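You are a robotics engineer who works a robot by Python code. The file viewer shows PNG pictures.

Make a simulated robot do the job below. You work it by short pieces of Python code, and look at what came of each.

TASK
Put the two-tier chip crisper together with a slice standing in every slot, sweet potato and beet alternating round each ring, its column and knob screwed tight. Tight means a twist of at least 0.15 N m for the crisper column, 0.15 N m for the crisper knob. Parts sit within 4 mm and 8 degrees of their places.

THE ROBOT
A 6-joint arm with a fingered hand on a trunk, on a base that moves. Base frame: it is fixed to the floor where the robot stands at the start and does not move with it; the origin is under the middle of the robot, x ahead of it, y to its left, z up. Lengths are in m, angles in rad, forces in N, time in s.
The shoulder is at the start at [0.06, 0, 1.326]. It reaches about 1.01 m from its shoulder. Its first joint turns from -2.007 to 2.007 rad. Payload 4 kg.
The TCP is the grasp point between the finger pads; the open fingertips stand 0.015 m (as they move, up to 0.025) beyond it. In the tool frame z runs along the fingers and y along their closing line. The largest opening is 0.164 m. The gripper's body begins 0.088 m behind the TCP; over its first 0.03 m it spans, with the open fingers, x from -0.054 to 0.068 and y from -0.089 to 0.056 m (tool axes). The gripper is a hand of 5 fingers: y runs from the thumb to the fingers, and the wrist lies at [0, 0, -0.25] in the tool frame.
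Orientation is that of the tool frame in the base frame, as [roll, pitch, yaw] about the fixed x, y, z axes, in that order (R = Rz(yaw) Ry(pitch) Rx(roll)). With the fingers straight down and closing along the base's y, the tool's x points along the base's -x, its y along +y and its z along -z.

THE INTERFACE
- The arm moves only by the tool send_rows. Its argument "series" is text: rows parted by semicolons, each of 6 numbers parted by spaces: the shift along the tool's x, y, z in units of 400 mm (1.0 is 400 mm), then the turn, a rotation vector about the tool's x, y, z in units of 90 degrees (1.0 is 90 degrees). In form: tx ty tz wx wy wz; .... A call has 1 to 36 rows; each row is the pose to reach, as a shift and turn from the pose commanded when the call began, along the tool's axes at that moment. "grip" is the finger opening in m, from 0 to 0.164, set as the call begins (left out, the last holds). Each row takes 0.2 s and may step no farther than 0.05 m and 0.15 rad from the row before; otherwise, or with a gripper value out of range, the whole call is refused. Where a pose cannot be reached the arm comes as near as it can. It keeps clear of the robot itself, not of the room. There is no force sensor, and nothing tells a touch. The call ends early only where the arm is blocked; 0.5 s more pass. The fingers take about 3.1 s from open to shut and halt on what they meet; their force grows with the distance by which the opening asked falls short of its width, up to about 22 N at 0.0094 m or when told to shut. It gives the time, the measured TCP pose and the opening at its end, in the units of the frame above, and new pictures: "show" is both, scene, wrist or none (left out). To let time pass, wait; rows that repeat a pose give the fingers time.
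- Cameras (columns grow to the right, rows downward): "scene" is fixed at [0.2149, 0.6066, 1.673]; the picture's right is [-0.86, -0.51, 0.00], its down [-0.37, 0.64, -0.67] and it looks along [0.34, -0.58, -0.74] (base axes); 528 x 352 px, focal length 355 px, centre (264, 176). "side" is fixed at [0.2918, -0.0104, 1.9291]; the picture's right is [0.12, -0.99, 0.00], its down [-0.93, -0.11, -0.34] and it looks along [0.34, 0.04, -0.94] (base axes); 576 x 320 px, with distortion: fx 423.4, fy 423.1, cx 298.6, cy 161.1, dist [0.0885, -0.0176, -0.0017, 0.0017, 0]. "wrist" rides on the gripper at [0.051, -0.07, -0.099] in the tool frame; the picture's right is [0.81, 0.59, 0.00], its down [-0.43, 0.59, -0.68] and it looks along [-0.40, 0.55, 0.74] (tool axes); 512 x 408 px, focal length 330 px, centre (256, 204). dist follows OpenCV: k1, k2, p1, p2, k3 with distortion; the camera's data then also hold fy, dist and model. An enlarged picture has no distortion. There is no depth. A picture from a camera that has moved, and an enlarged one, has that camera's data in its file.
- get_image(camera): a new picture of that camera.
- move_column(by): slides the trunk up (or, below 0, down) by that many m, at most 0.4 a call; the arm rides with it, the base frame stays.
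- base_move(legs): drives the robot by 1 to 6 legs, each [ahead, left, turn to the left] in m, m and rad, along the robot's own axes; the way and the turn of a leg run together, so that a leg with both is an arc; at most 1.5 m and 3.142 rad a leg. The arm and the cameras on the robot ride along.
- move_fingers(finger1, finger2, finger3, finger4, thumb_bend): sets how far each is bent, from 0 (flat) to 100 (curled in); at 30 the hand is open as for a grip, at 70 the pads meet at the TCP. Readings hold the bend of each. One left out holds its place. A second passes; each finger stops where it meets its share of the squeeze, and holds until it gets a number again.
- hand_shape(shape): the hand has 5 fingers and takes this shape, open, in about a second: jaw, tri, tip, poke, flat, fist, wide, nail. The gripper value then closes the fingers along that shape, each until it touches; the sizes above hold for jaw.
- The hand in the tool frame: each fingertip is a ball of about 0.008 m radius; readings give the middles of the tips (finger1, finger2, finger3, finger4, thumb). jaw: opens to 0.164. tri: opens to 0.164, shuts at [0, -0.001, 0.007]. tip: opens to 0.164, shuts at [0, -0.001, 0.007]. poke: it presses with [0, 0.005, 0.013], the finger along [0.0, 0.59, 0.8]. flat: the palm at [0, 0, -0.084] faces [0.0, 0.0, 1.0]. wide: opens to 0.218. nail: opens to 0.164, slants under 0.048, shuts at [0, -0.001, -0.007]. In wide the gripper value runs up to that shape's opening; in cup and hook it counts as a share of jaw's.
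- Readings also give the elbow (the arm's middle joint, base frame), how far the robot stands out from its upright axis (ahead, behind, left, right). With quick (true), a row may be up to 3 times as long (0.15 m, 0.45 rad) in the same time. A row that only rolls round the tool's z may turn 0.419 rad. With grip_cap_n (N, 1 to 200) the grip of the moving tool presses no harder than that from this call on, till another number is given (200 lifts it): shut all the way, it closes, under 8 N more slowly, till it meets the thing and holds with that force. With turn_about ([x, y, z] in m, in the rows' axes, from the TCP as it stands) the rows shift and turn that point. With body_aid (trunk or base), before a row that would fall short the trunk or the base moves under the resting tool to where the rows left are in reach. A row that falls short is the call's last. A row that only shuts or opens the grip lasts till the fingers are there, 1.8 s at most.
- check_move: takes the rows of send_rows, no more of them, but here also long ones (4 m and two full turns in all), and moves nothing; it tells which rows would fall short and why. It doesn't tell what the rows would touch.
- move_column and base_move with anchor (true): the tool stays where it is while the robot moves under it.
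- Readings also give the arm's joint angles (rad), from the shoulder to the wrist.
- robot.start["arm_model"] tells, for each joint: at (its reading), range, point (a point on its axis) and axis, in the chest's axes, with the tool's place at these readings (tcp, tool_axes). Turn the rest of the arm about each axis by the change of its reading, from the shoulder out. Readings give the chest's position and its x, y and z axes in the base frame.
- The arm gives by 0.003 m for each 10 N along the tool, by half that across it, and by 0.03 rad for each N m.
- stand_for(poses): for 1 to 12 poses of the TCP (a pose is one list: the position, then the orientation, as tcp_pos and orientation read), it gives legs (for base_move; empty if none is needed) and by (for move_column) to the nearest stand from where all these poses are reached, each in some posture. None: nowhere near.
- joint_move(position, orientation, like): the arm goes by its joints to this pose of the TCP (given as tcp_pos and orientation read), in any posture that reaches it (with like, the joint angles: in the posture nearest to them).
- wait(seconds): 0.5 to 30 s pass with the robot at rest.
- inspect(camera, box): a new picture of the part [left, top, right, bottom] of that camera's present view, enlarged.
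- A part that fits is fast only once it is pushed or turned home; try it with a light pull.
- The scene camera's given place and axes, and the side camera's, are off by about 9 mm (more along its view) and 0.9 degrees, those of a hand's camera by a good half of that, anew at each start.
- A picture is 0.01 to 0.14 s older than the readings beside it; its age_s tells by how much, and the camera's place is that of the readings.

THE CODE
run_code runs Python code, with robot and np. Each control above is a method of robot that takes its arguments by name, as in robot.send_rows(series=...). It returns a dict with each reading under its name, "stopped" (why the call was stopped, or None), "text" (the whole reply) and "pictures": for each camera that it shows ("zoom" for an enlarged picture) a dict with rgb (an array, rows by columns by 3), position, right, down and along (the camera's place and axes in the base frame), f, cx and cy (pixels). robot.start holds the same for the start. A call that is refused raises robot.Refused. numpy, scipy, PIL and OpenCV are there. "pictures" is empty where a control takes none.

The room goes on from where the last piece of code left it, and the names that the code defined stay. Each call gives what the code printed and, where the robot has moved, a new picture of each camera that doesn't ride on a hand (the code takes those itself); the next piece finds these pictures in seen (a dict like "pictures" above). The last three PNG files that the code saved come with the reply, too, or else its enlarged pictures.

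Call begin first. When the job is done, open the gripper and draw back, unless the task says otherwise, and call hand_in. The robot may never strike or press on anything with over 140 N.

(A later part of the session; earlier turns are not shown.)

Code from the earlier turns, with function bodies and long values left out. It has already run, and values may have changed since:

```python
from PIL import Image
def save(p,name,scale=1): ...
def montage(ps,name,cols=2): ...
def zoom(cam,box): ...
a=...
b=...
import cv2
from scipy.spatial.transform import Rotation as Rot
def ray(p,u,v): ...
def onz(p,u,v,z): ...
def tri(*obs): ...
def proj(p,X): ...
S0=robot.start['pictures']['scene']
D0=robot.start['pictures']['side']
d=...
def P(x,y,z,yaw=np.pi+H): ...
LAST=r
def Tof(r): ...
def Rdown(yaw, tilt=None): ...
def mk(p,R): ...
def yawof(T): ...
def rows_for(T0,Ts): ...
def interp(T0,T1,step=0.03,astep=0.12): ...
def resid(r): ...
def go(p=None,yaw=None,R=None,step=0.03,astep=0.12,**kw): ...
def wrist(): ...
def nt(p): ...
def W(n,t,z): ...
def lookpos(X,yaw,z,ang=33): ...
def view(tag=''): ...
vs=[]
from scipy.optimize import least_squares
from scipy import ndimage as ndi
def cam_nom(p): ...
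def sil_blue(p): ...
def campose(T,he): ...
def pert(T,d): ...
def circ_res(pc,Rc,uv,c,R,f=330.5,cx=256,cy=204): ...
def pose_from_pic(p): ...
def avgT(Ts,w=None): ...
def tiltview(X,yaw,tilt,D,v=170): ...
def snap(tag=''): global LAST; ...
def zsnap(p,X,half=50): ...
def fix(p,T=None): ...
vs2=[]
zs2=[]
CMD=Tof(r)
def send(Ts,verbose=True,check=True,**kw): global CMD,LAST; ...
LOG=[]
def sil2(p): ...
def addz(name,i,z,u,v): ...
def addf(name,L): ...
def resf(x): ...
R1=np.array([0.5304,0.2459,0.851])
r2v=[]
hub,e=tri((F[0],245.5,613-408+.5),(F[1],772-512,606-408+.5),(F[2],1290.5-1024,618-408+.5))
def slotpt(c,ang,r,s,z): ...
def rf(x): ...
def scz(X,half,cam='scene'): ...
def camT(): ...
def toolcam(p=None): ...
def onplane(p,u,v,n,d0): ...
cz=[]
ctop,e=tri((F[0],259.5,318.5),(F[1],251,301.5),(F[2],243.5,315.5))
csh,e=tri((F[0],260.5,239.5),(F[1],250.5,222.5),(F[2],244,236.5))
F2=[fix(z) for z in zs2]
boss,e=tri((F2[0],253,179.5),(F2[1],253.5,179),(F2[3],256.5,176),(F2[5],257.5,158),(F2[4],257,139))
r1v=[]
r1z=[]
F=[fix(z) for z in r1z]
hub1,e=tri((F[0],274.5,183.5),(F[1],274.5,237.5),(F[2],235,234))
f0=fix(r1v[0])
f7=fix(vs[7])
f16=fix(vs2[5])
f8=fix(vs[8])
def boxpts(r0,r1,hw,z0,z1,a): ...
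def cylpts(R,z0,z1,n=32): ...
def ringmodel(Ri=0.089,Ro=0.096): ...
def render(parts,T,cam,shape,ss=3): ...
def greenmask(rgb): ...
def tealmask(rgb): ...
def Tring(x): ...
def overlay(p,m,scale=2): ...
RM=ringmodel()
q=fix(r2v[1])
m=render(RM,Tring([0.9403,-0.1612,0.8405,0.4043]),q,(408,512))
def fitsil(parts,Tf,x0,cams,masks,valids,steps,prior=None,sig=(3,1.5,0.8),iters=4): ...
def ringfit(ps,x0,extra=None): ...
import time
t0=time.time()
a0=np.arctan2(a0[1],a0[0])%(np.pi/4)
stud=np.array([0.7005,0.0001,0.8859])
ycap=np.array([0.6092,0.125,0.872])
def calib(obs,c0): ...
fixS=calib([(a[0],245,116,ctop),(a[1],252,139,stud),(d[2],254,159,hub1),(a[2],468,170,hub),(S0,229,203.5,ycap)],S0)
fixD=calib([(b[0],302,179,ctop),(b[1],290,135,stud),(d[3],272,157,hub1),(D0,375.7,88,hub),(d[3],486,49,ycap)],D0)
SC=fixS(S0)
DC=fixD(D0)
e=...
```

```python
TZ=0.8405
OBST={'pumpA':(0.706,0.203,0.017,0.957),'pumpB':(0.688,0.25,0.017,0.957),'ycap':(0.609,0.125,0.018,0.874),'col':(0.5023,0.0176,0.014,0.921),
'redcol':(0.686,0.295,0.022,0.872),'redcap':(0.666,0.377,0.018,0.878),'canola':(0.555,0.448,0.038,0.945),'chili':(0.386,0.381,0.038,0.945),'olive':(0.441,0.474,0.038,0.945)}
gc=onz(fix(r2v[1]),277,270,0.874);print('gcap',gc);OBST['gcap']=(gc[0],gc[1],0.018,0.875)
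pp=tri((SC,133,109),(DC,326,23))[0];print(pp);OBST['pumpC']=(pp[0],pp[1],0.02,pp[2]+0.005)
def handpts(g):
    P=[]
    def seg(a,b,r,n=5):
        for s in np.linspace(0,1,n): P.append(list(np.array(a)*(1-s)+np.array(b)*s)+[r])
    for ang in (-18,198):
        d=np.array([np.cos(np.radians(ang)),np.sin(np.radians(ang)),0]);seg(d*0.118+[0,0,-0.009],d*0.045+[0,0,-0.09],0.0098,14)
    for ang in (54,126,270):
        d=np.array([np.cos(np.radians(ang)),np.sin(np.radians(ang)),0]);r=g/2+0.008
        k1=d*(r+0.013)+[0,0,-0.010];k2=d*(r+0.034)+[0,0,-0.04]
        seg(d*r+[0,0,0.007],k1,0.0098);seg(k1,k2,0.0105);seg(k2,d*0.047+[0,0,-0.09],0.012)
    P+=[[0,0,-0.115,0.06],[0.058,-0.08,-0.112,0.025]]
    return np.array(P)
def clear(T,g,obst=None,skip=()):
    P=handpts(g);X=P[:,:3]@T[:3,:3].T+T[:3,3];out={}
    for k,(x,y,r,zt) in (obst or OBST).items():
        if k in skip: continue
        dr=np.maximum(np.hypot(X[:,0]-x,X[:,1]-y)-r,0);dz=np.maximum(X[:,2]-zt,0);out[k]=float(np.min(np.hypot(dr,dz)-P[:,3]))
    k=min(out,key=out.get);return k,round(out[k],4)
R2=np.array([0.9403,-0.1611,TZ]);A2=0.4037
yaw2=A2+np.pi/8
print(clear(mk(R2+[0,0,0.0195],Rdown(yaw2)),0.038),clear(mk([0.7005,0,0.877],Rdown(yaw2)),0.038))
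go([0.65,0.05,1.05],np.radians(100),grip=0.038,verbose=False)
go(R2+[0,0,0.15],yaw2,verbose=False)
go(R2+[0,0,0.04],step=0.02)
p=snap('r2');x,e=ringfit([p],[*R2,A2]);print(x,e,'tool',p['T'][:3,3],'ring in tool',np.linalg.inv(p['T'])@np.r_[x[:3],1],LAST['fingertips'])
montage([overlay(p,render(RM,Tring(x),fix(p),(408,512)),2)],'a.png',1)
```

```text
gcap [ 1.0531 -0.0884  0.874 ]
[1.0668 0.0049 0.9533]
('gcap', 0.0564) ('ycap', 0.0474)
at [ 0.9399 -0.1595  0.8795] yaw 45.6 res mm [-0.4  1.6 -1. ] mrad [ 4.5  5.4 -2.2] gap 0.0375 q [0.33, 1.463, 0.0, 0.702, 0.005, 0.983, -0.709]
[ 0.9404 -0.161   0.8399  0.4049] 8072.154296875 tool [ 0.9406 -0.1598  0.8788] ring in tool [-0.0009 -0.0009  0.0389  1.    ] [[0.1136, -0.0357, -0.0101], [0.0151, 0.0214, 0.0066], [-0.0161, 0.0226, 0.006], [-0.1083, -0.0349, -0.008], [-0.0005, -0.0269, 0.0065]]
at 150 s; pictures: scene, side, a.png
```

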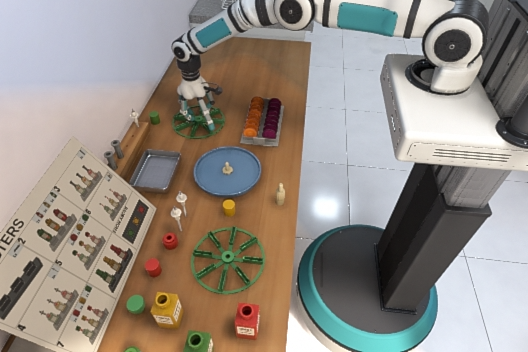

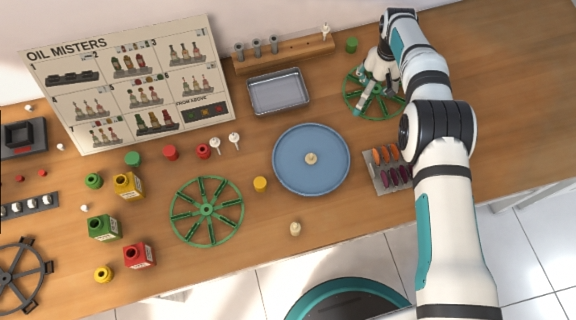

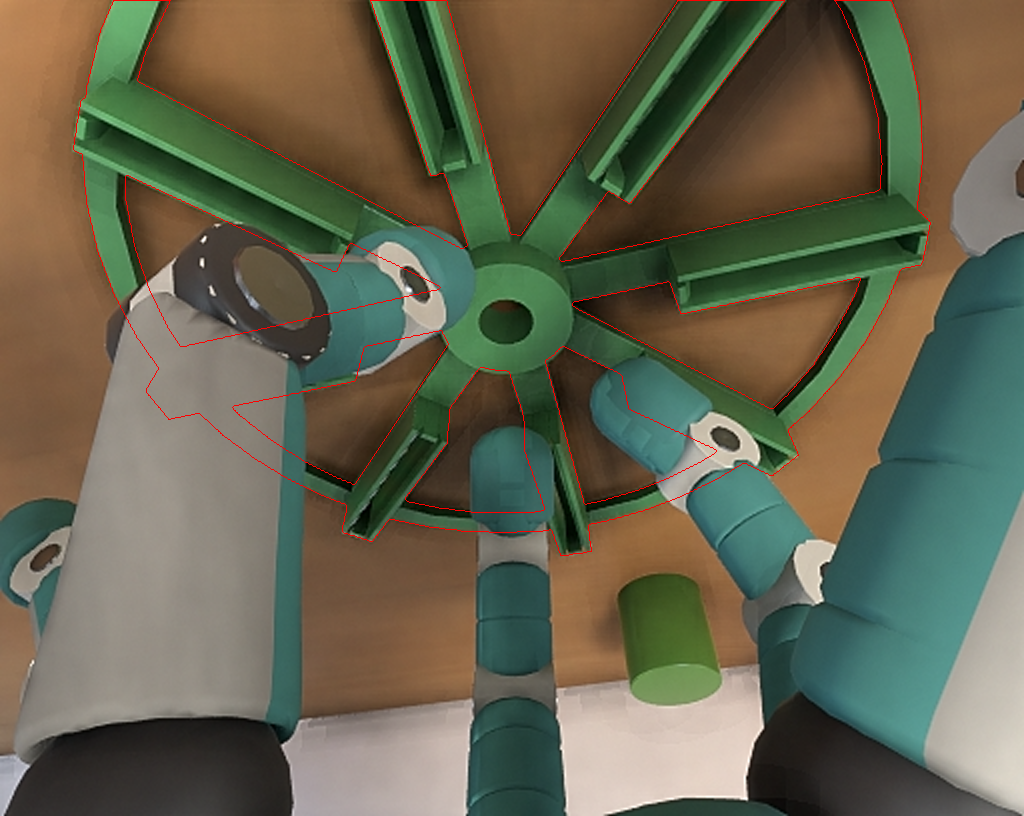

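```python
def rebase(n=30):
    global CMD,LOG
    L=LOG[-n:];Rm=Rot.from_matrix([M[:3,:3]@C[:3,:3].T for C,M in L]).mean();Re=Rm.as_matrix()
    t=np.mean([M[:3,3]-Re@C[:3,3] for C,M in L],0);E=mk(t,Re);new=E@CMD
    print('rebase',Rm.as_rotvec()*1e3,(new[:3,3]-CMD[:3,3])*1e3);CMD=new;LOG=[(E@C,M) for C,M in LOG]
rebase()
def fingermask(p,g):
    # pixels hidden by the hand
    c=toolcam(p);m=np.zeros(p['rgb'].shape[:2],np.uint8)
    for x,y,z,r in handpts(g)[:-2]:
        X=np.array([x,y,z]);dz=(X-c['position'])@c['along']
        if dz<0.012: continue
        u,v=proj(c,X)[0];cv2.circle(m,(int(u),int(v)),int(c['f']*(r+0.002)/dz*1.08),1,-1)
    return m==0
def servo_delta(p,target):  # world move that brings the measured tool point to target
    return np.array(target)-p['T'][:3,3]
tgt=np.r_[x[:2],x[2]+0.0195]
d_=servo_delta(p,tgt);print(d_)
go(CMD[:3,3]+[d_[0],d_[1],0],yaw2)
go(CMD[:3,3]+[0,0,d_[2]],step=0.004)
p=snap('r2');x,e=ringfit([p],[*R2,A2],[fingermask(p,0.038)]);print(x,e,'ring in tool',np.linalg.inv(p['T'])@np.r_[x[:3],1],LAST['fingertips'])
montage([p,zsnap(p,R2+[0,0,0.012],110),scz(R2+[0,0,0.02],44)],'a.png',3)
```

```text
rebase [ 1.9235  3.6648 -2.2992] [-1.0505 -0.4395 -1.0362]
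[-0.0002 -0.0012 -0.0194]
at [ 0.938  -0.1618  0.8801] yaw 45.6 res mm [-1.   1.   0.6] mrad [ 4.5  5.4 -2.2] gap 0.0375 q [0.332, 1.456, 0.0, 0.716, 0.005, 0.974, -0.71]
at [ 0.9381 -0.1636  0.859 ] yaw 45.6 res mm [-0.9 -0.8 -1.1] mrad [ 0.4 -3.2 -5.2] gap 0.0375 q [0.33, 1.504, 0.0, 0.675, 0.0, 0.956, -0.707]
[ 0.9399 -0.1613  0.8406  0.404 ] 3581.364990234375 ring in tool [0.0005 0.001  0.0183 1.    ] [[0.1136, -0.0357, -0.0101], [0.0151, 0.0214, 0.0066], [-0.0158, 0.0208, 0.0064], [-0.1083, -0.0349, -0.008], [-0.0005, -0.0269, 0.0065]]
at 152 s; pictures: scene, side, a.png
```

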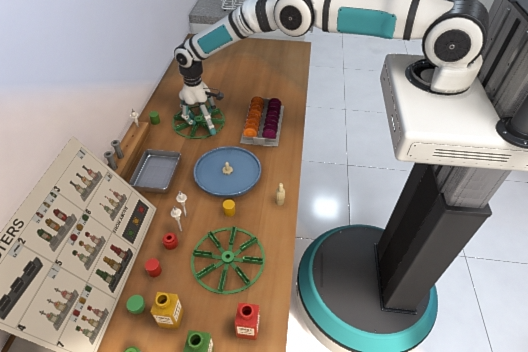

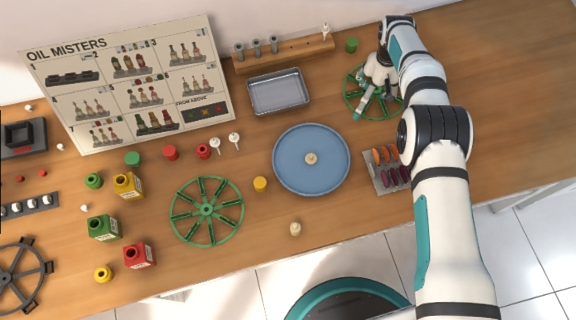

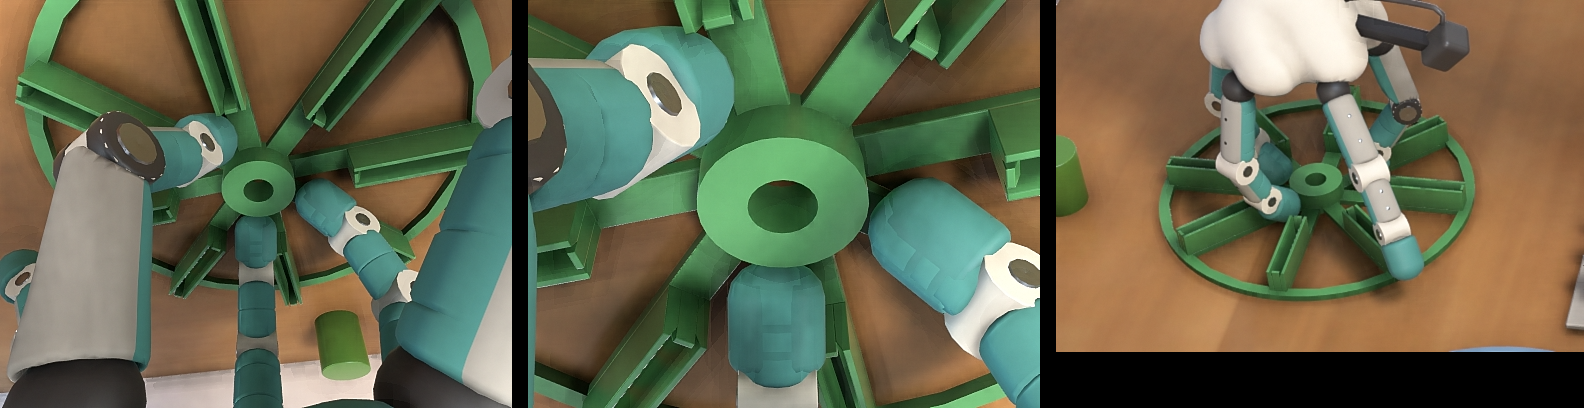

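```python
def grip(g,cap=None,n=4,verbose=True):
    global LAST
    kw={} if cap is None else dict(grip_cap_n=cap)
    robot.send_rows(series='; '.join(['0 0 0 0 0 0']*n),grip=g,**kw);LAST=robot.wait(seconds=0.5)
    if verbose: print('gap',LAST['finger_gap'],[LAST['fingertips'][i] for i in (1,2,4)])
    return LAST
def ring_in_tool(p,x0,g=0.032):
    c=toolcam(p);c['rgb']=p['rgb']
    v=~ndi.binary_dilation(ndi.binary_opening(tealmask(c['rgb']),iterations=1),iterations=3)&fingermask(p,g)
    Tf=lambda x: mk(x[:3],Rot.from_rotvec([x[4],x[5],0]).as_matrix()@np.diag([-1,1,-1.])@Rot.from_euler('z',x[3]).as_matrix())
    x,e=fitsil(RM,Tf,x0,[c],[greenmask(c['rgb'])],[v.astype(np.float32)],[0.0003,0.0003,0.0005,0.005,0.006,0.006])
    return x,e,Tf(x),overlay(p,render(RM,Tf(x),c,(408,512)),2)
grip(0.02,14,n=6)
p=snap();x,e,Tr,im1=ring_in_tool(p,[0,0,0.0185,np.pi/8,0,0]);print(x,e)
go(CMD[:3,3]+[0,0,0.015],step=0.004)
p=snap();x,e,Tr,im2=ring_in_tool(p,x);print(x,e,LAST['finger_gap'])
montage([im2,scz(R2+[0,0,0.02],44)],'a.png',2)
```

```text
gap 0.0282 [[0.0134, 0.0178, 0.0059], [-0.0123, 0.0169, 0.0062], [0.0001, -0.0188, 0.0066]]
[0.0007 0.0003 0.0177 0.4014 0.0032 0.0096] 3800.8935546875
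at [ 0.9387 -0.163   0.8764] yaw 45.6 res mm [-0.3 -0.2  1.3] mrad [-0.2 -5.4 -5.2] gap 0.0282 q [0.332, 1.454, 0.0, 0.73, 0.0, 0.951, -0.707]
[0.0007 0.0002 0.0178 0.4044 0.0007 0.0039] 3698.0 0.0282
at 157 s; pictures: scene, side
```

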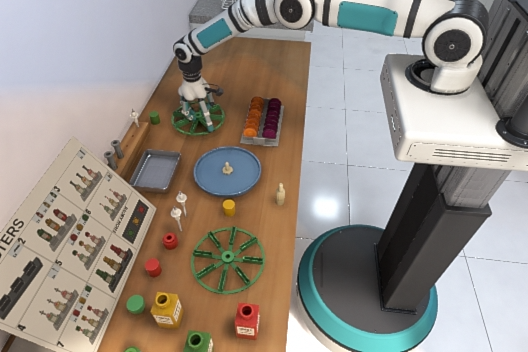

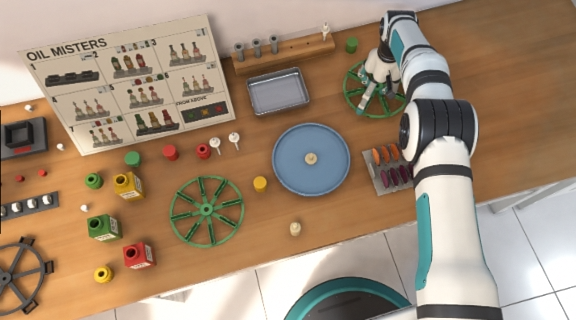

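View /workdir/runs/start0/a.png

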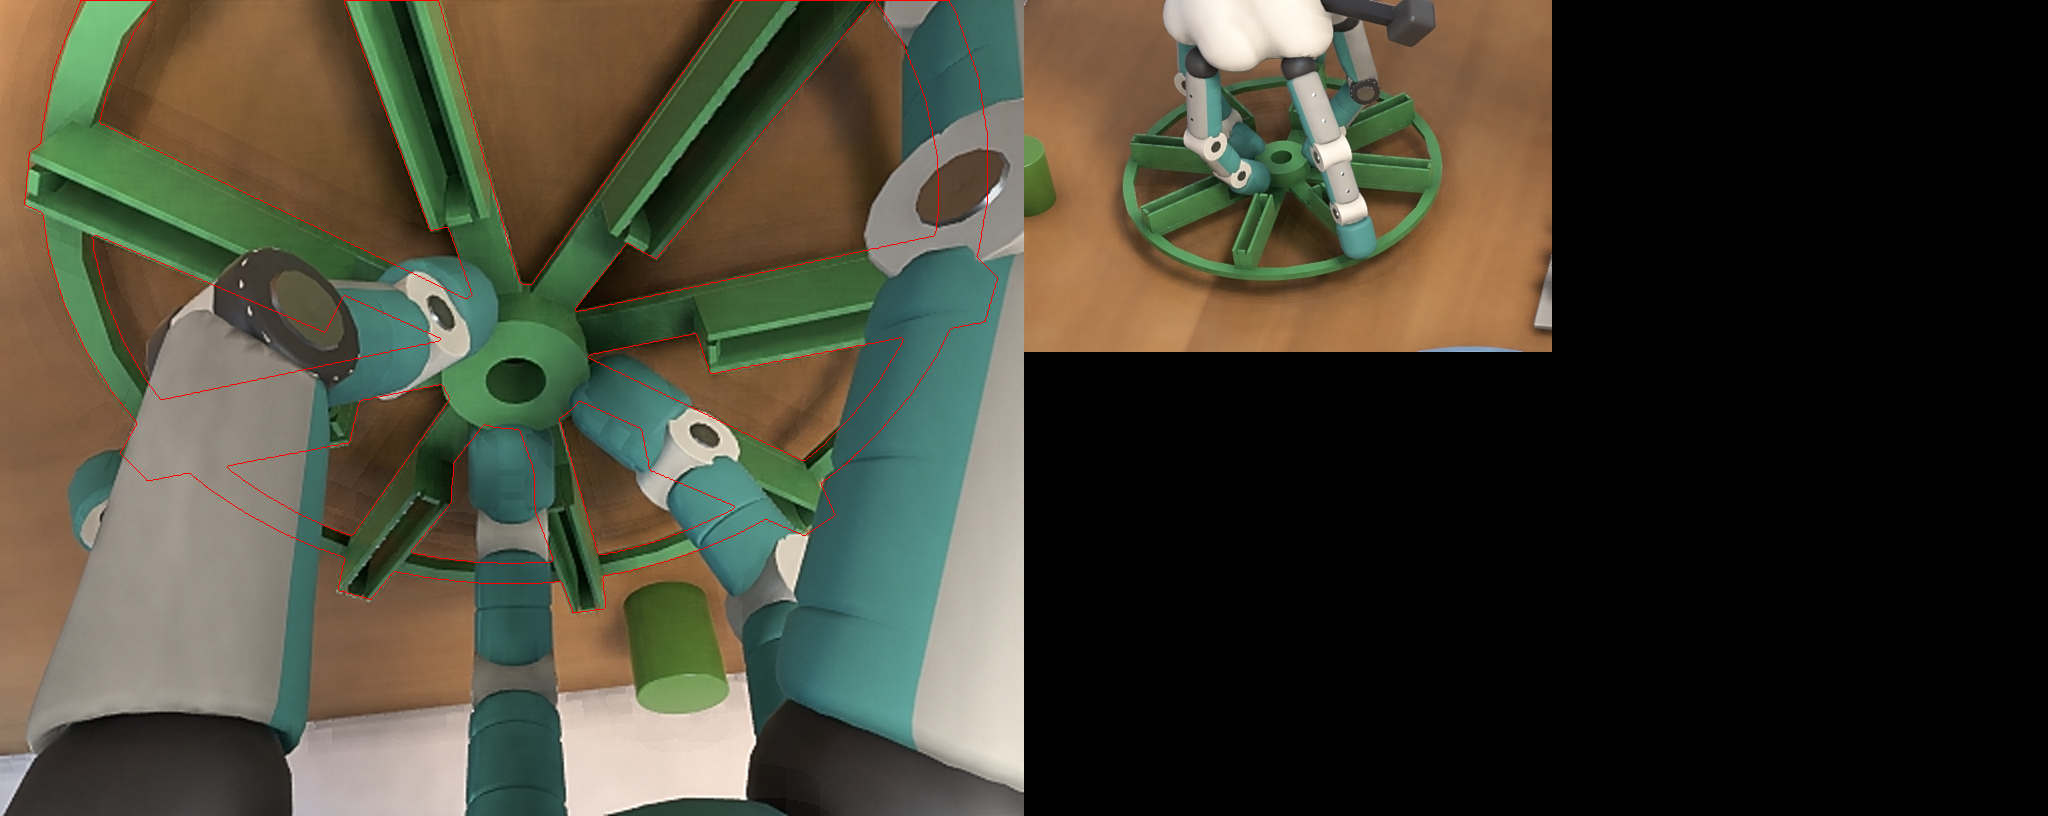

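```python
print(LAST['fingertips'],LAST['bend'])
RT=Tr.copy()
go(CMD[:3,3]+[0,0,0.085],step=0.012,verbose=False)
off=CMD[:3,:3]@RT[:3,3]
go([0.7005-off[0],0.0001-off[1],CMD[2,3]],step=0.018)
go([0.7005-off[0],0.0001-off[1],0.893-off[2]],step=0.01)
p=snap();x,e,Tr,im2=ring_in_tool(p,x);print(x,e,LAST['finger_gap'])
print('ring world',(p['T']@Tr)[:3,3])
z1=zsnap(p,np.array([0.7005,0,0.885]),70)
montage([p,z1,scz(np.array([0.7005,0,0.89]),44),scz(np.array([0.7005,0,0.89]),48,'side')],'a.png',2)
```

```text
[[0.0937, -0.0298, 0.0029], [0.0134, 0.0178, 0.0059], [-0.0123, 0.0169, 0.0062], [-0.0954, -0.0312, 0.0033], [0.0001, -0.0188, 0.0066]] [23.0, 64.0, 64.0, 21.0, 64.0]
at [ 0.7    -0.0015  0.959 ] yaw 45.6 res mm [-0.8 -1.  -1.1] mrad [ 0.9  7.5 -4.2] gap 0.0282 q [-0.023, 0.81, 0.0, 1.805, 0.009, 0.529, -0.361]
at [ 0.7004 -0.      0.9118] yaw 45.6 res mm [-0.4  0.5  1. ] mrad [ 4.  -1.1 -3.2] gap 0.0282 q [-0.023, 0.922, 0.0, 1.759, 0.009, 0.457, -0.363]
[ 0.0003  0.0008  0.0182  0.4043 -0.0016 -0.0064] 455.15435791015625 0.0282
ring world [ 0.7018 -0.0014  0.8935]
at 165 s; pictures: scene, side, a.png
```

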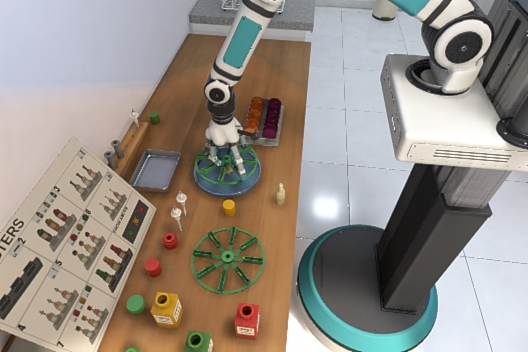

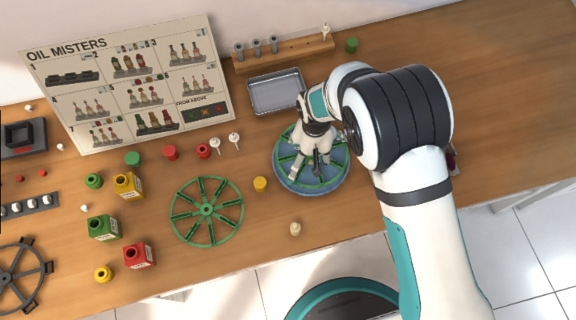

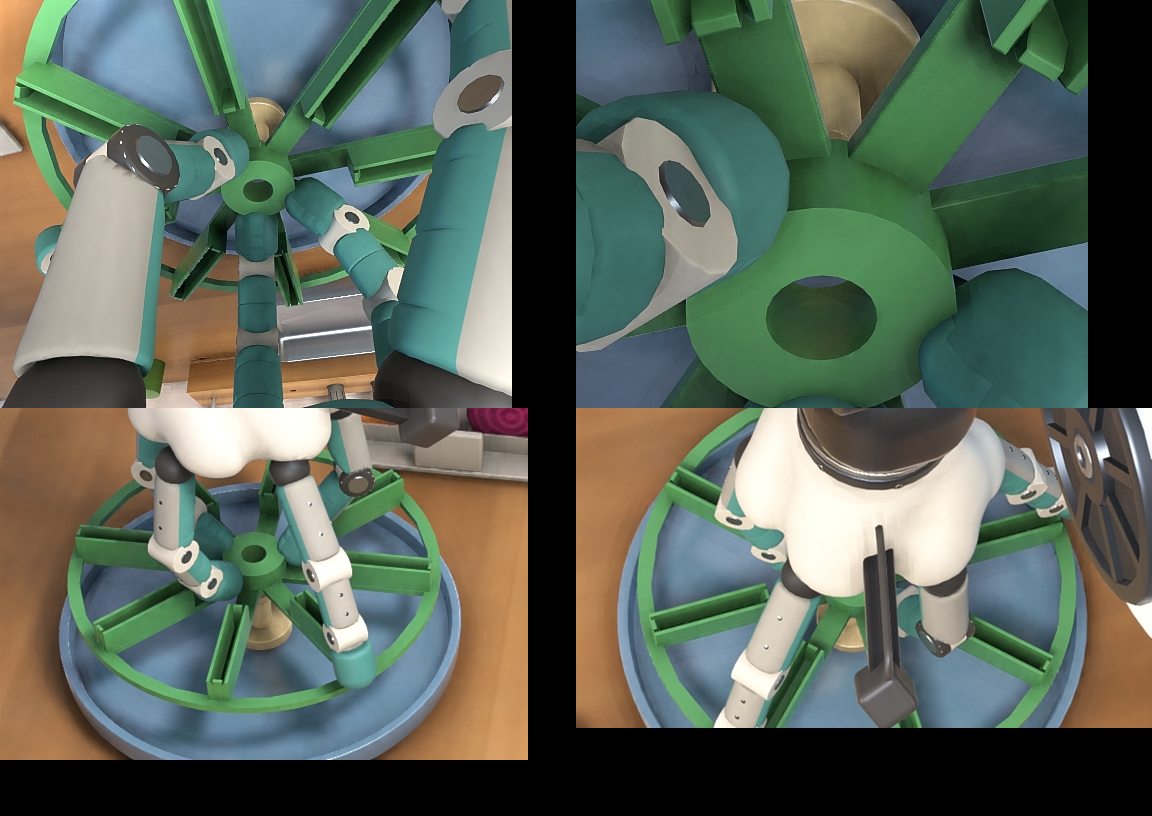

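```python
def circ(c,R,n=60,Rm=None):
    a=np.linspace(0,2*np.pi,n);P=np.c_[R*np.cos(a),R*np.sin(a),0*a]
    if Rm is not None: P=P@Rm.T
    return P+np.array(c)
def draw(p,curves,scale=1,cam=None):
    cam=cam or fix(p);im=cv2.resize(p['rgb'],None,fx=scale,fy=scale,interpolation=cv2.INTER_CUBIC).copy()
    cols=[(255,0,0),(255,255,0),(0,255,255),(255,0,255),(255,255,255),(0,0,255)]
    for i,c in enumerate(curves):
        uv=proj(cam,c)*scale-0.5;cv2.polylines(im,[np.round(uv*16).astype(np.int32)],False,cols[i%6],1,cv2.LINE_AA,4)
    return im
Wr=p['T']@Tr
im=draw(z1,[circ([0.7005,0.0001,0.8574],0.016),circ([0.7005,0.0001,0.8574],0.00575),circ([0.7005,0.0001,0.851],0.016),circ((Wr@[0,0,0.012,1])[:3],0.0066),circ([Wr[0,3],Wr[1,3],0.8574],0.016)],2)
Image.fromarray(im).save('a.png')
Image.fromarray(draw(p,[circ([0.7005,0.0001,0.8584],0.106),circ([Wr[0,3],Wr[1,3],0.8584],0.106)],2)).save('b.png')
```

```text
at 165 s; pictures: a.png, b.png
```

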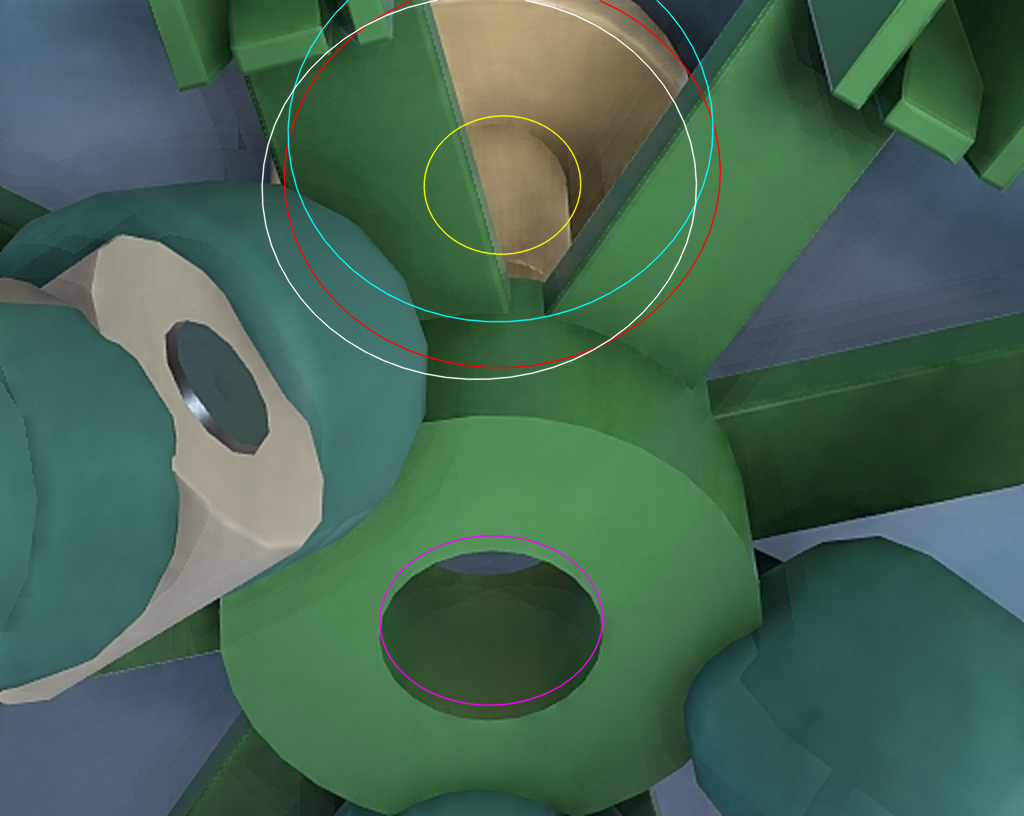

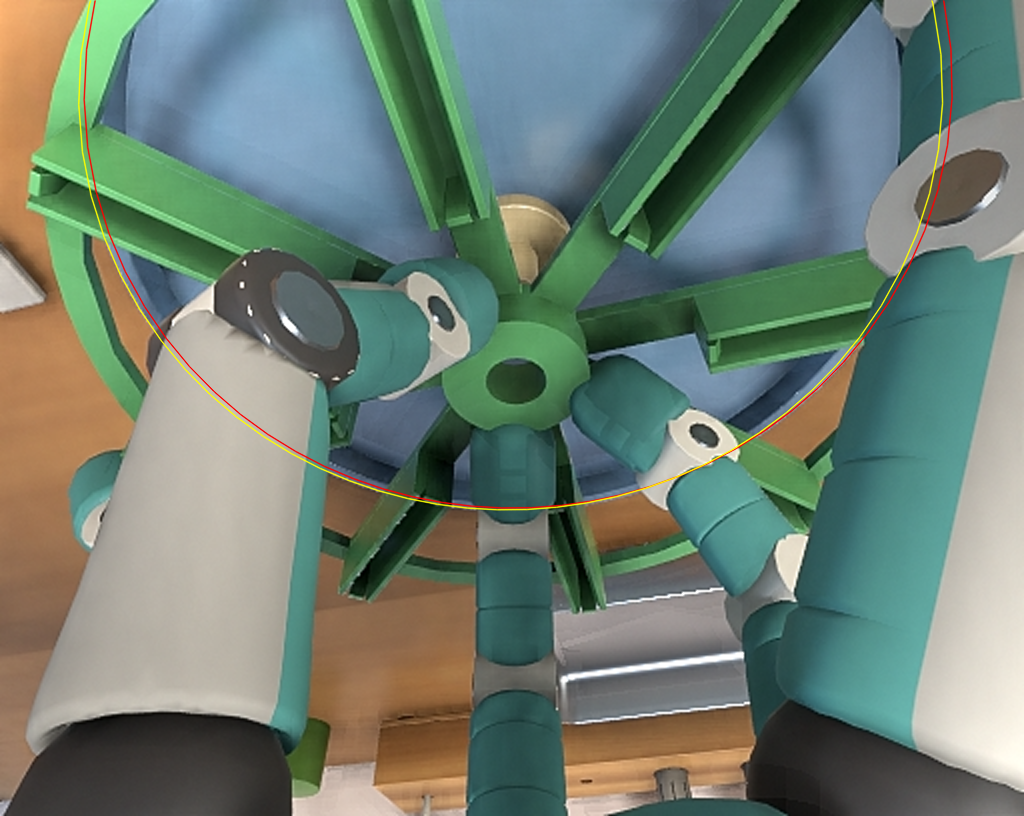

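```python
rt=fix(p)['right']
go(CMD[:3,3]+0.0007*rt,verbose=False)
go(CMD[:3,3]+[0,0,-0.020],step=0.003)
p=snap();x,e,Tr,im2=ring_in_tool(p,x);print(x,e,LAST['finger_gap'],p['T'][:3,3])
montage([p,scz(np.array([0.7005,0,0.88]),44)],'a.png',2)
```

```text
at [0.7007 0.0008 0.8918] yaw 45.6 res mm [0.  0.6 1. ] mrad [ 3.9  1.7 -3.2] gap 0.0282 q [-0.026, 0.972, 0.0, 1.733, 0.009, 0.435, -0.358]
[ 0.0006  0.0002  0.0178  0.4051 -0.0001 -0.0109] 730.9098510742188 0.0282 [0.7007 0.0003 0.8912]
at 168 s; pictures: scene, side, a.png
```

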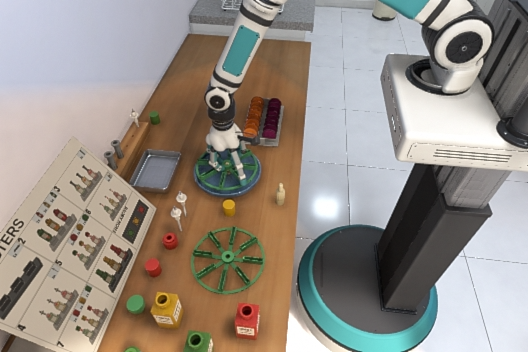

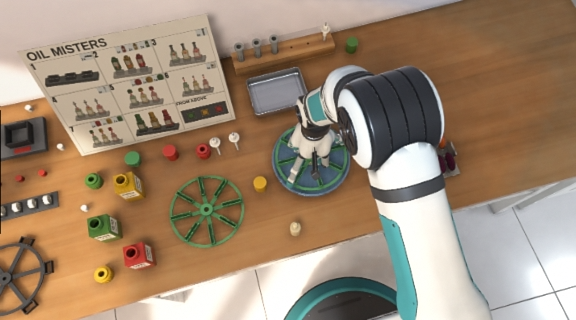

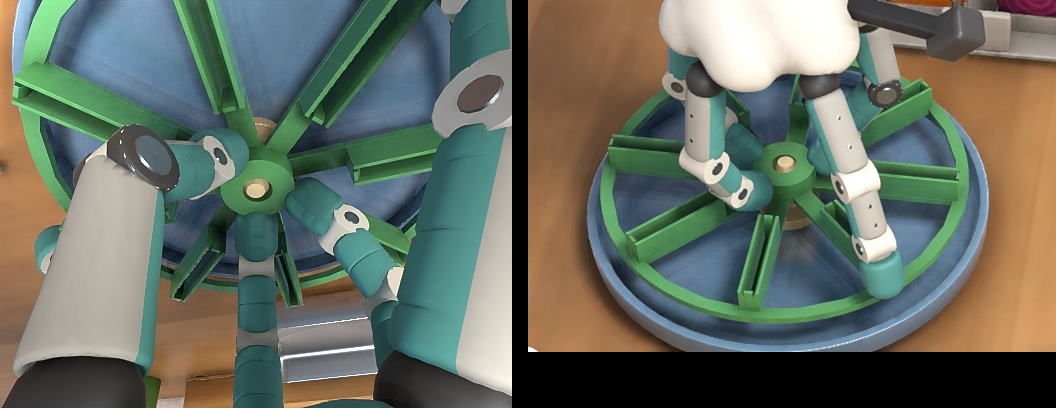

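```python
go(CMD[:3,3]+[0,0,-0.0168],step=0.003)
p=snap();x,e,Tr,im2=ring_in_tool(p,x);print(x,e,LAST['finger_gap'],p['T'][:3,3])
grip(0.037,n=5);print(LAST['fingertips'])
go(CMD[:3,3]+[0,0,0.03],step=0.005,verbose=False)
go(CMD[:3,3]+[0,0,0.05],grip=0.11,verbose=False)
C=np.array([0.7005,0.0001,0.8574])
go(lookpos(C,np.radians(60),0.99,33),np.radians(60));p2=snap()
x,e=ringfit([p2],[*C,A2,0,0]);print(x,e)
montage([p,p2,zsnap(p2,C+[0,0,0.012],50),scz(C,44)],'a.png',2)
```

```text
at [0.7002 0.0002 0.8777] yaw 45.6 res mm [-0.5  0.   3.7] mrad [ 3.9  1.7 -3.2] gap 0.0286 q [-0.024, 1.011, 0.0, 1.71, 0.01, 0.421, -0.363]
[ 0.0007 -0.      0.0173  0.4063 -0.0048  0.0039] 824.598388671875 0.0286 [ 0.7009 -0.      0.8772]
gap 0.0366 [[0.0143, 0.0178, 0.0048], [-0.0131, 0.0183, 0.0049], [-0.0006, -0.0226, 0.0064]]
[[0.1056, -0.0354, -0.0045], [0.0143, 0.0178, 0.0048], [-0.0131, 0.0183, 0.0049], [-0.1058, -0.0341, -0.0052], [-0.0006, -0.0226, 0.0064]]
at [ 0.6416 -0.0256  0.9895] yaw 60.0 res mm [-0.6  0.2 -0.5] mrad [-3.2 -0.4  5. ] gap 0.1087 q [-0.031, 0.641, 0.0, 2.042, -0.002, 0.457, -0.604]
[0.7007 0.0004 0.8589 0.3988 0.0019 0.0036] 532.1143798828125
at 177 s; pictures: scene, side, a.png
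```

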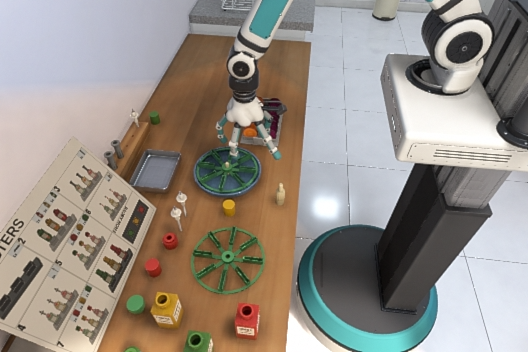

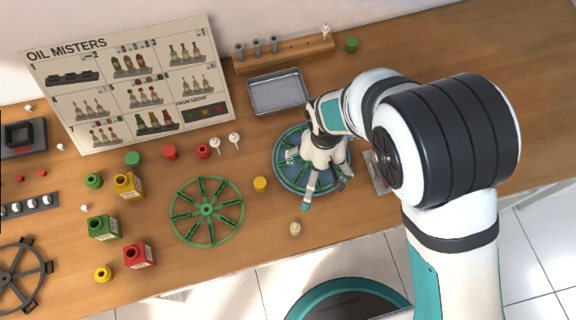

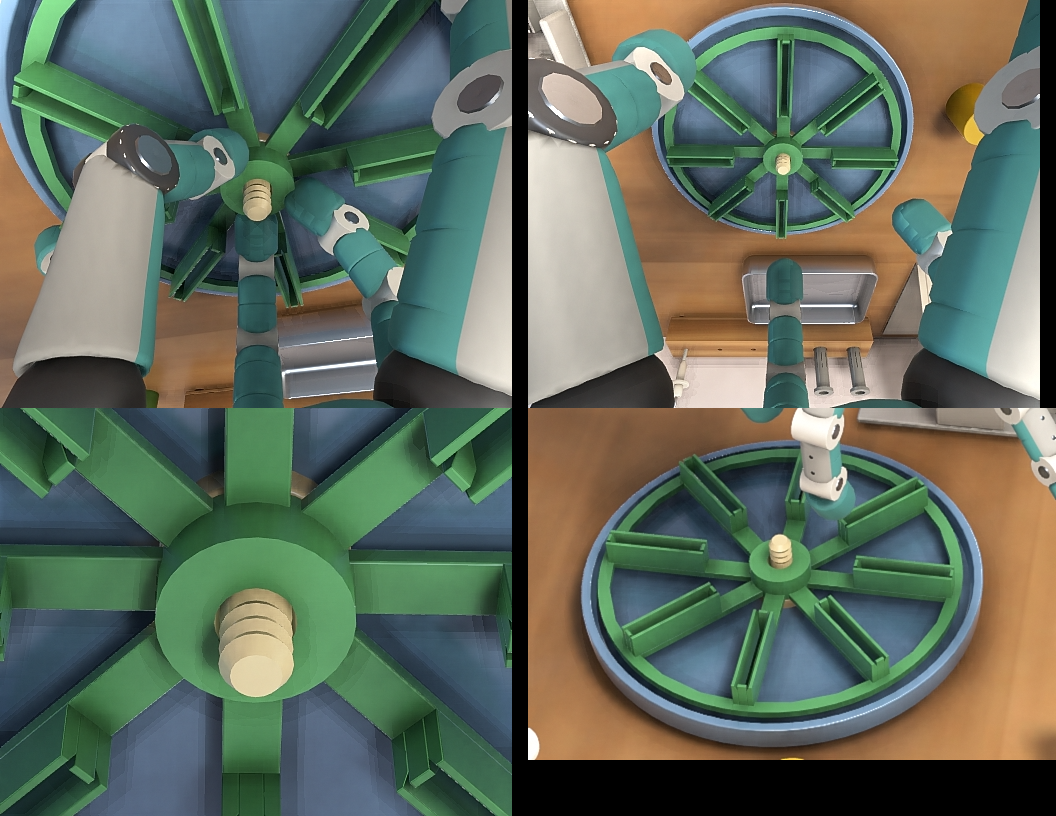

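```python
COL=np.array([0.5022,0.0176,TZ])
CM=[cylpts(0.013,0,0.0507),cylpts(0.00575,0.05,0.0765),np.r_[cylpts(0.00575,0.076,0.0765),cylpts(0.004,0.080,0.0803)]]
def colcurves(T):
    f=lambda R,z: circ([0,0,z],R)@T[:3,:3].T+T[:3,3]
    return [f(0.013,0),f(0.013,0.0507),f(0.004,0.0803),f(0.00575,0.0507)]
yc=np.radians(185)
go([0.56,0.0,1.0],np.radians(120),grip=0.042,verbose=False)
go(COL+[0,0,0.13],yc)
go(COL+[0,0,0.075],step=0.01)
p=snap();z1=zsnap(p,COL+[0,0,0.045],130)
Image.fromarray(draw(z1,colcurves(mk(COL,np.eye(3))),2)).save('a.png');print(np.linalg.inv(p['T'])@np.r_[COL,1])
```

```text
at [0.5018 0.0163 0.9716] yaw -175.0 res mm [-0.4 -1.3  1.1] mrad [-1.9 -0.8  1.5] gap 0.0423 q [-0.305, 0.565, 0.0, 2.321, -0.003, 0.251, -2.505]
at [0.5041 0.0168 0.9142] yaw -175.0 res mm [ 1.9 -0.8 -1.3] mrad [-2.   0.4  0.5] gap 0.0423 q [-0.305, 0.737, 0.0, 2.262, -0.005, 0.14, -2.501]
[-0.0008  0.0013  0.0739  1.    ]
at 184 s; pictures: scene, side, a.png
```

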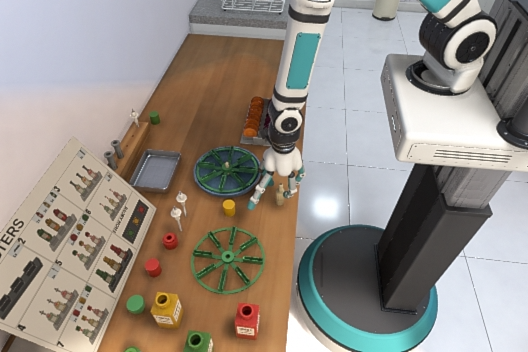

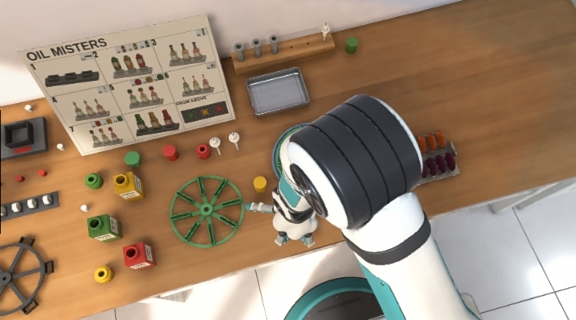

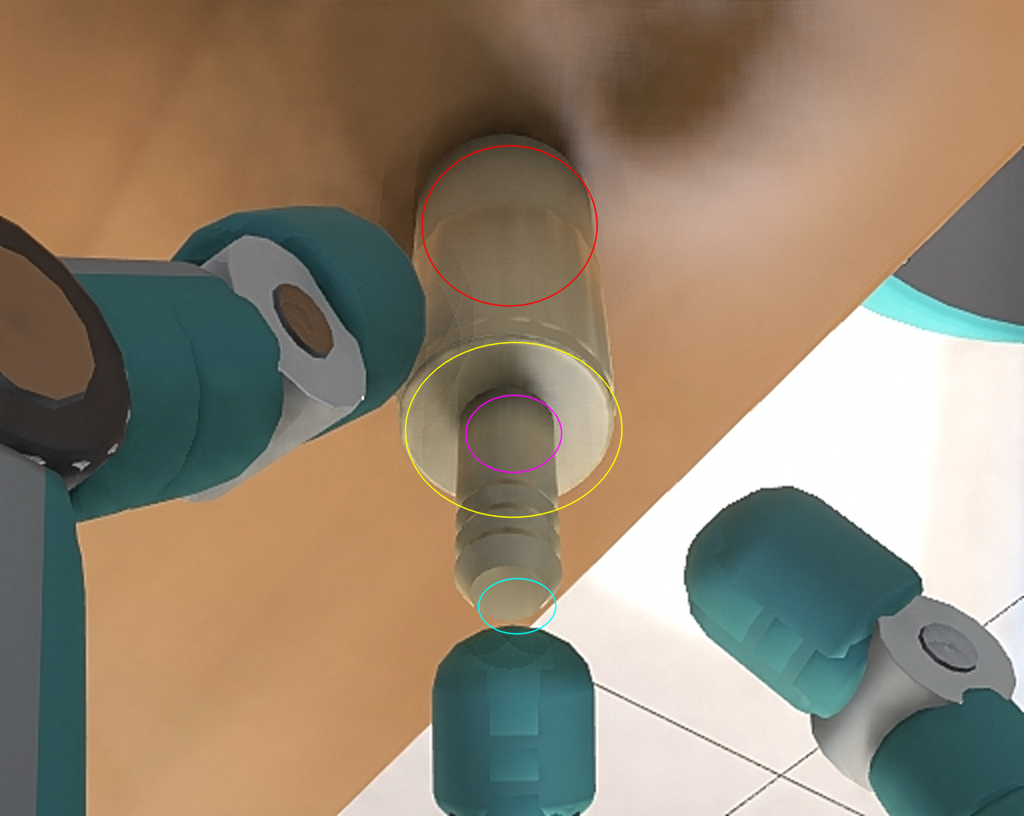

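```python
d_=CMD[:3,:3]@np.array([-0.0008,-0.0003,0])
go([CMD[0,3]+d_[0],CMD[1,3]+d_[1],0.8865],step=0.006)
pa=snap();za=zsnap(pa,COL+[0,0,0.045],130)
grip(0.012,14,n=8);print(LAST['fingertips'],LAST['bend'])
pb=snap();zb=zsnap(pb,COL+[0,0,0.045],130)
go(CMD[:3,3]+[0,0,0.02],step=0.005)
pc=snap();zc=zsnap(pc,COL+[0,0,0.065],130);print(LAST['fingertips'],LAST['bend'])
montage([draw(za,colcurves(mk(COL,np.eye(3)))),draw(zb,colcurves(mk(COL,np.eye(3)))),draw(zc,colcurves(mk(COL+[0,0,0.02],np.eye(3)))),scz(COL+[0,0,0.06],50)],'a.png',2)
```

```text
at [0.5031 0.0178 0.8865] yaw -175.0 res mm [ 0.7 -0.6  0. ] mrad [-2.   0.4  0.5] gap 0.0423 q [-0.307, 0.826, 0.0, 2.222, -0.009, 0.093, -2.496]
gap 0.0208 [[0.0114, 0.015, 0.0053], [-0.0115, 0.0149, 0.007], [-0.0001, -0.0183, 0.0061]]
[[0.0946, -0.0311, 0.0028], [0.0114, 0.015, 0.0053], [-0.0115, 0.0149, 0.007], [-0.0892, -0.0287, 0.0045], [-0.0001, -0.0183, 0.0061]] [21.0, 65.0, 65.0, 27.0, 65.0]
at [0.5006 0.0196 0.9065] yaw -175.0 res mm [-1.8  1.2  0. ] mrad [-1.9 -0.8  0.5] gap 0.0208 q [-0.311, 0.766, 0.0, 2.248, -0.007, 0.126, -2.494]
[[0.0946, -0.0311, 0.0028], [0.0114, 0.015, 0.0053], [-0.0115, 0.0149, 0.007], [-0.0892, -0.0287, 0.0045], [-0.0001, -0.0183, 0.0061]] [21.0, 65.0, 65.0, 27.0, 65.0]
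at 191 s; pictures: scene, side, a.png
```

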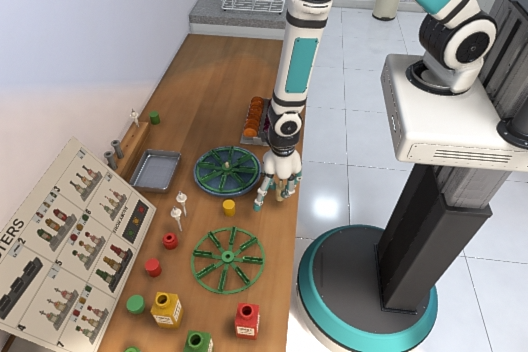

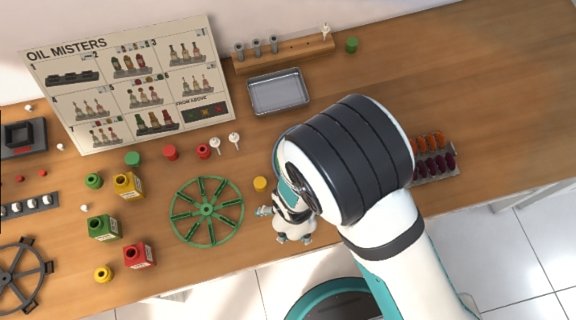

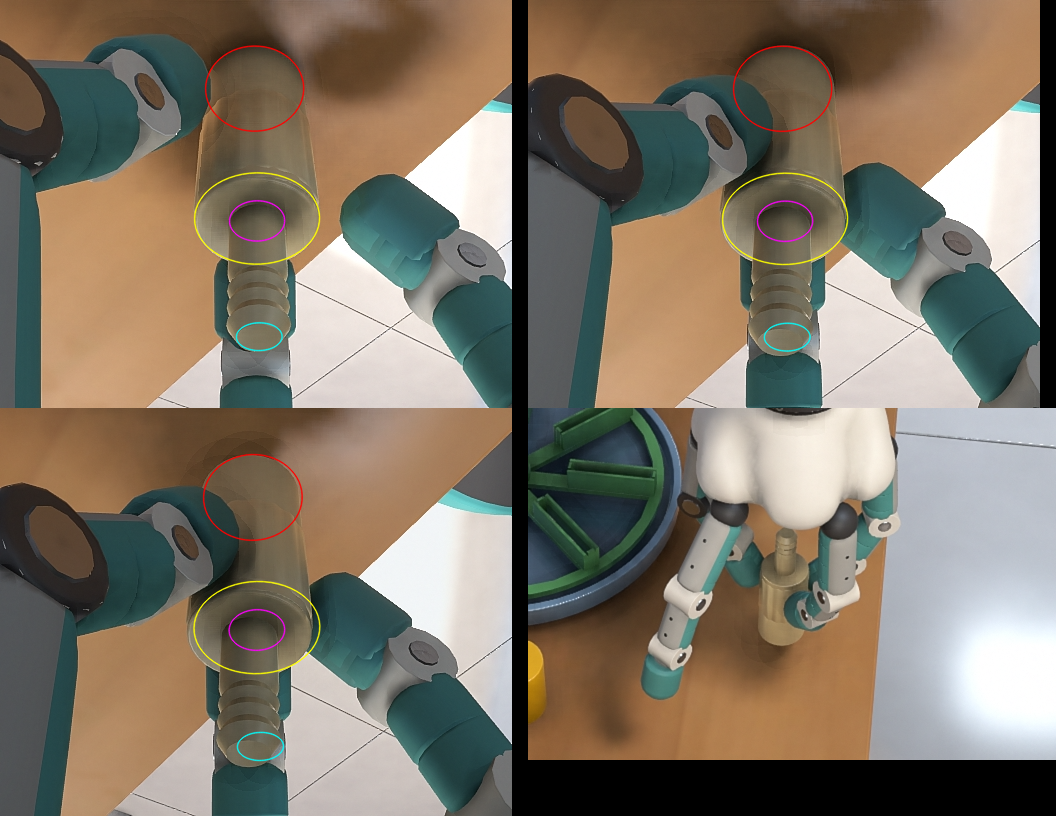

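```python
go([CMD[0,3],CMD[1,3],0.965],step=0.012,verbose=False)
go([0.7005,0.0001,0.965],step=0.02,verbose=False)
go([0.7005,0.0001,0.942],step=0.008)
p=snap();z1=zsnap(p,np.array([0.7005,0,0.92]),135);z2=zsnap(p,np.array([0.7005,0,0.888]),60)
Tc=mk([0,0,0.046],np.diag([-1,1,-1.]))
im1=draw(z1,colcurves(Tc),2,toolcam(z1))
im2=draw(z2,[circ([0.7005,0.0001,0.8705],0.016),circ([0.7005,0.0001,0.8705],0.0066),circ([0.7005,0.0001,0.882],0.00575),circ((p['T']@Tc)[:3,3],0.013)],2)
Image.fromarray(im1).save('a.png');Image.fromarray(im2).save('b.png')
s=scz(np.array([0.7005,0,0.92]),44);s2=scz(np.array([0.7005,0,0.91]),48,'side')
montage([draw(s,colcurves(p['T']@Tc),1,fixS(s)),s2],'c.png',2)
```

```text
at [0.7012 0.0006 0.9412] yaw -175.0 res mm [ 0.7  0.5 -0.8] mrad [-2.9 -0.8 -2.5] gap 0.0209 q [-0.024, 0.85, 0.0, 1.789, -0.002, 0.501, -2.786]
at 197 s; pictures: scene, side, a.png, b.png, c.png
```

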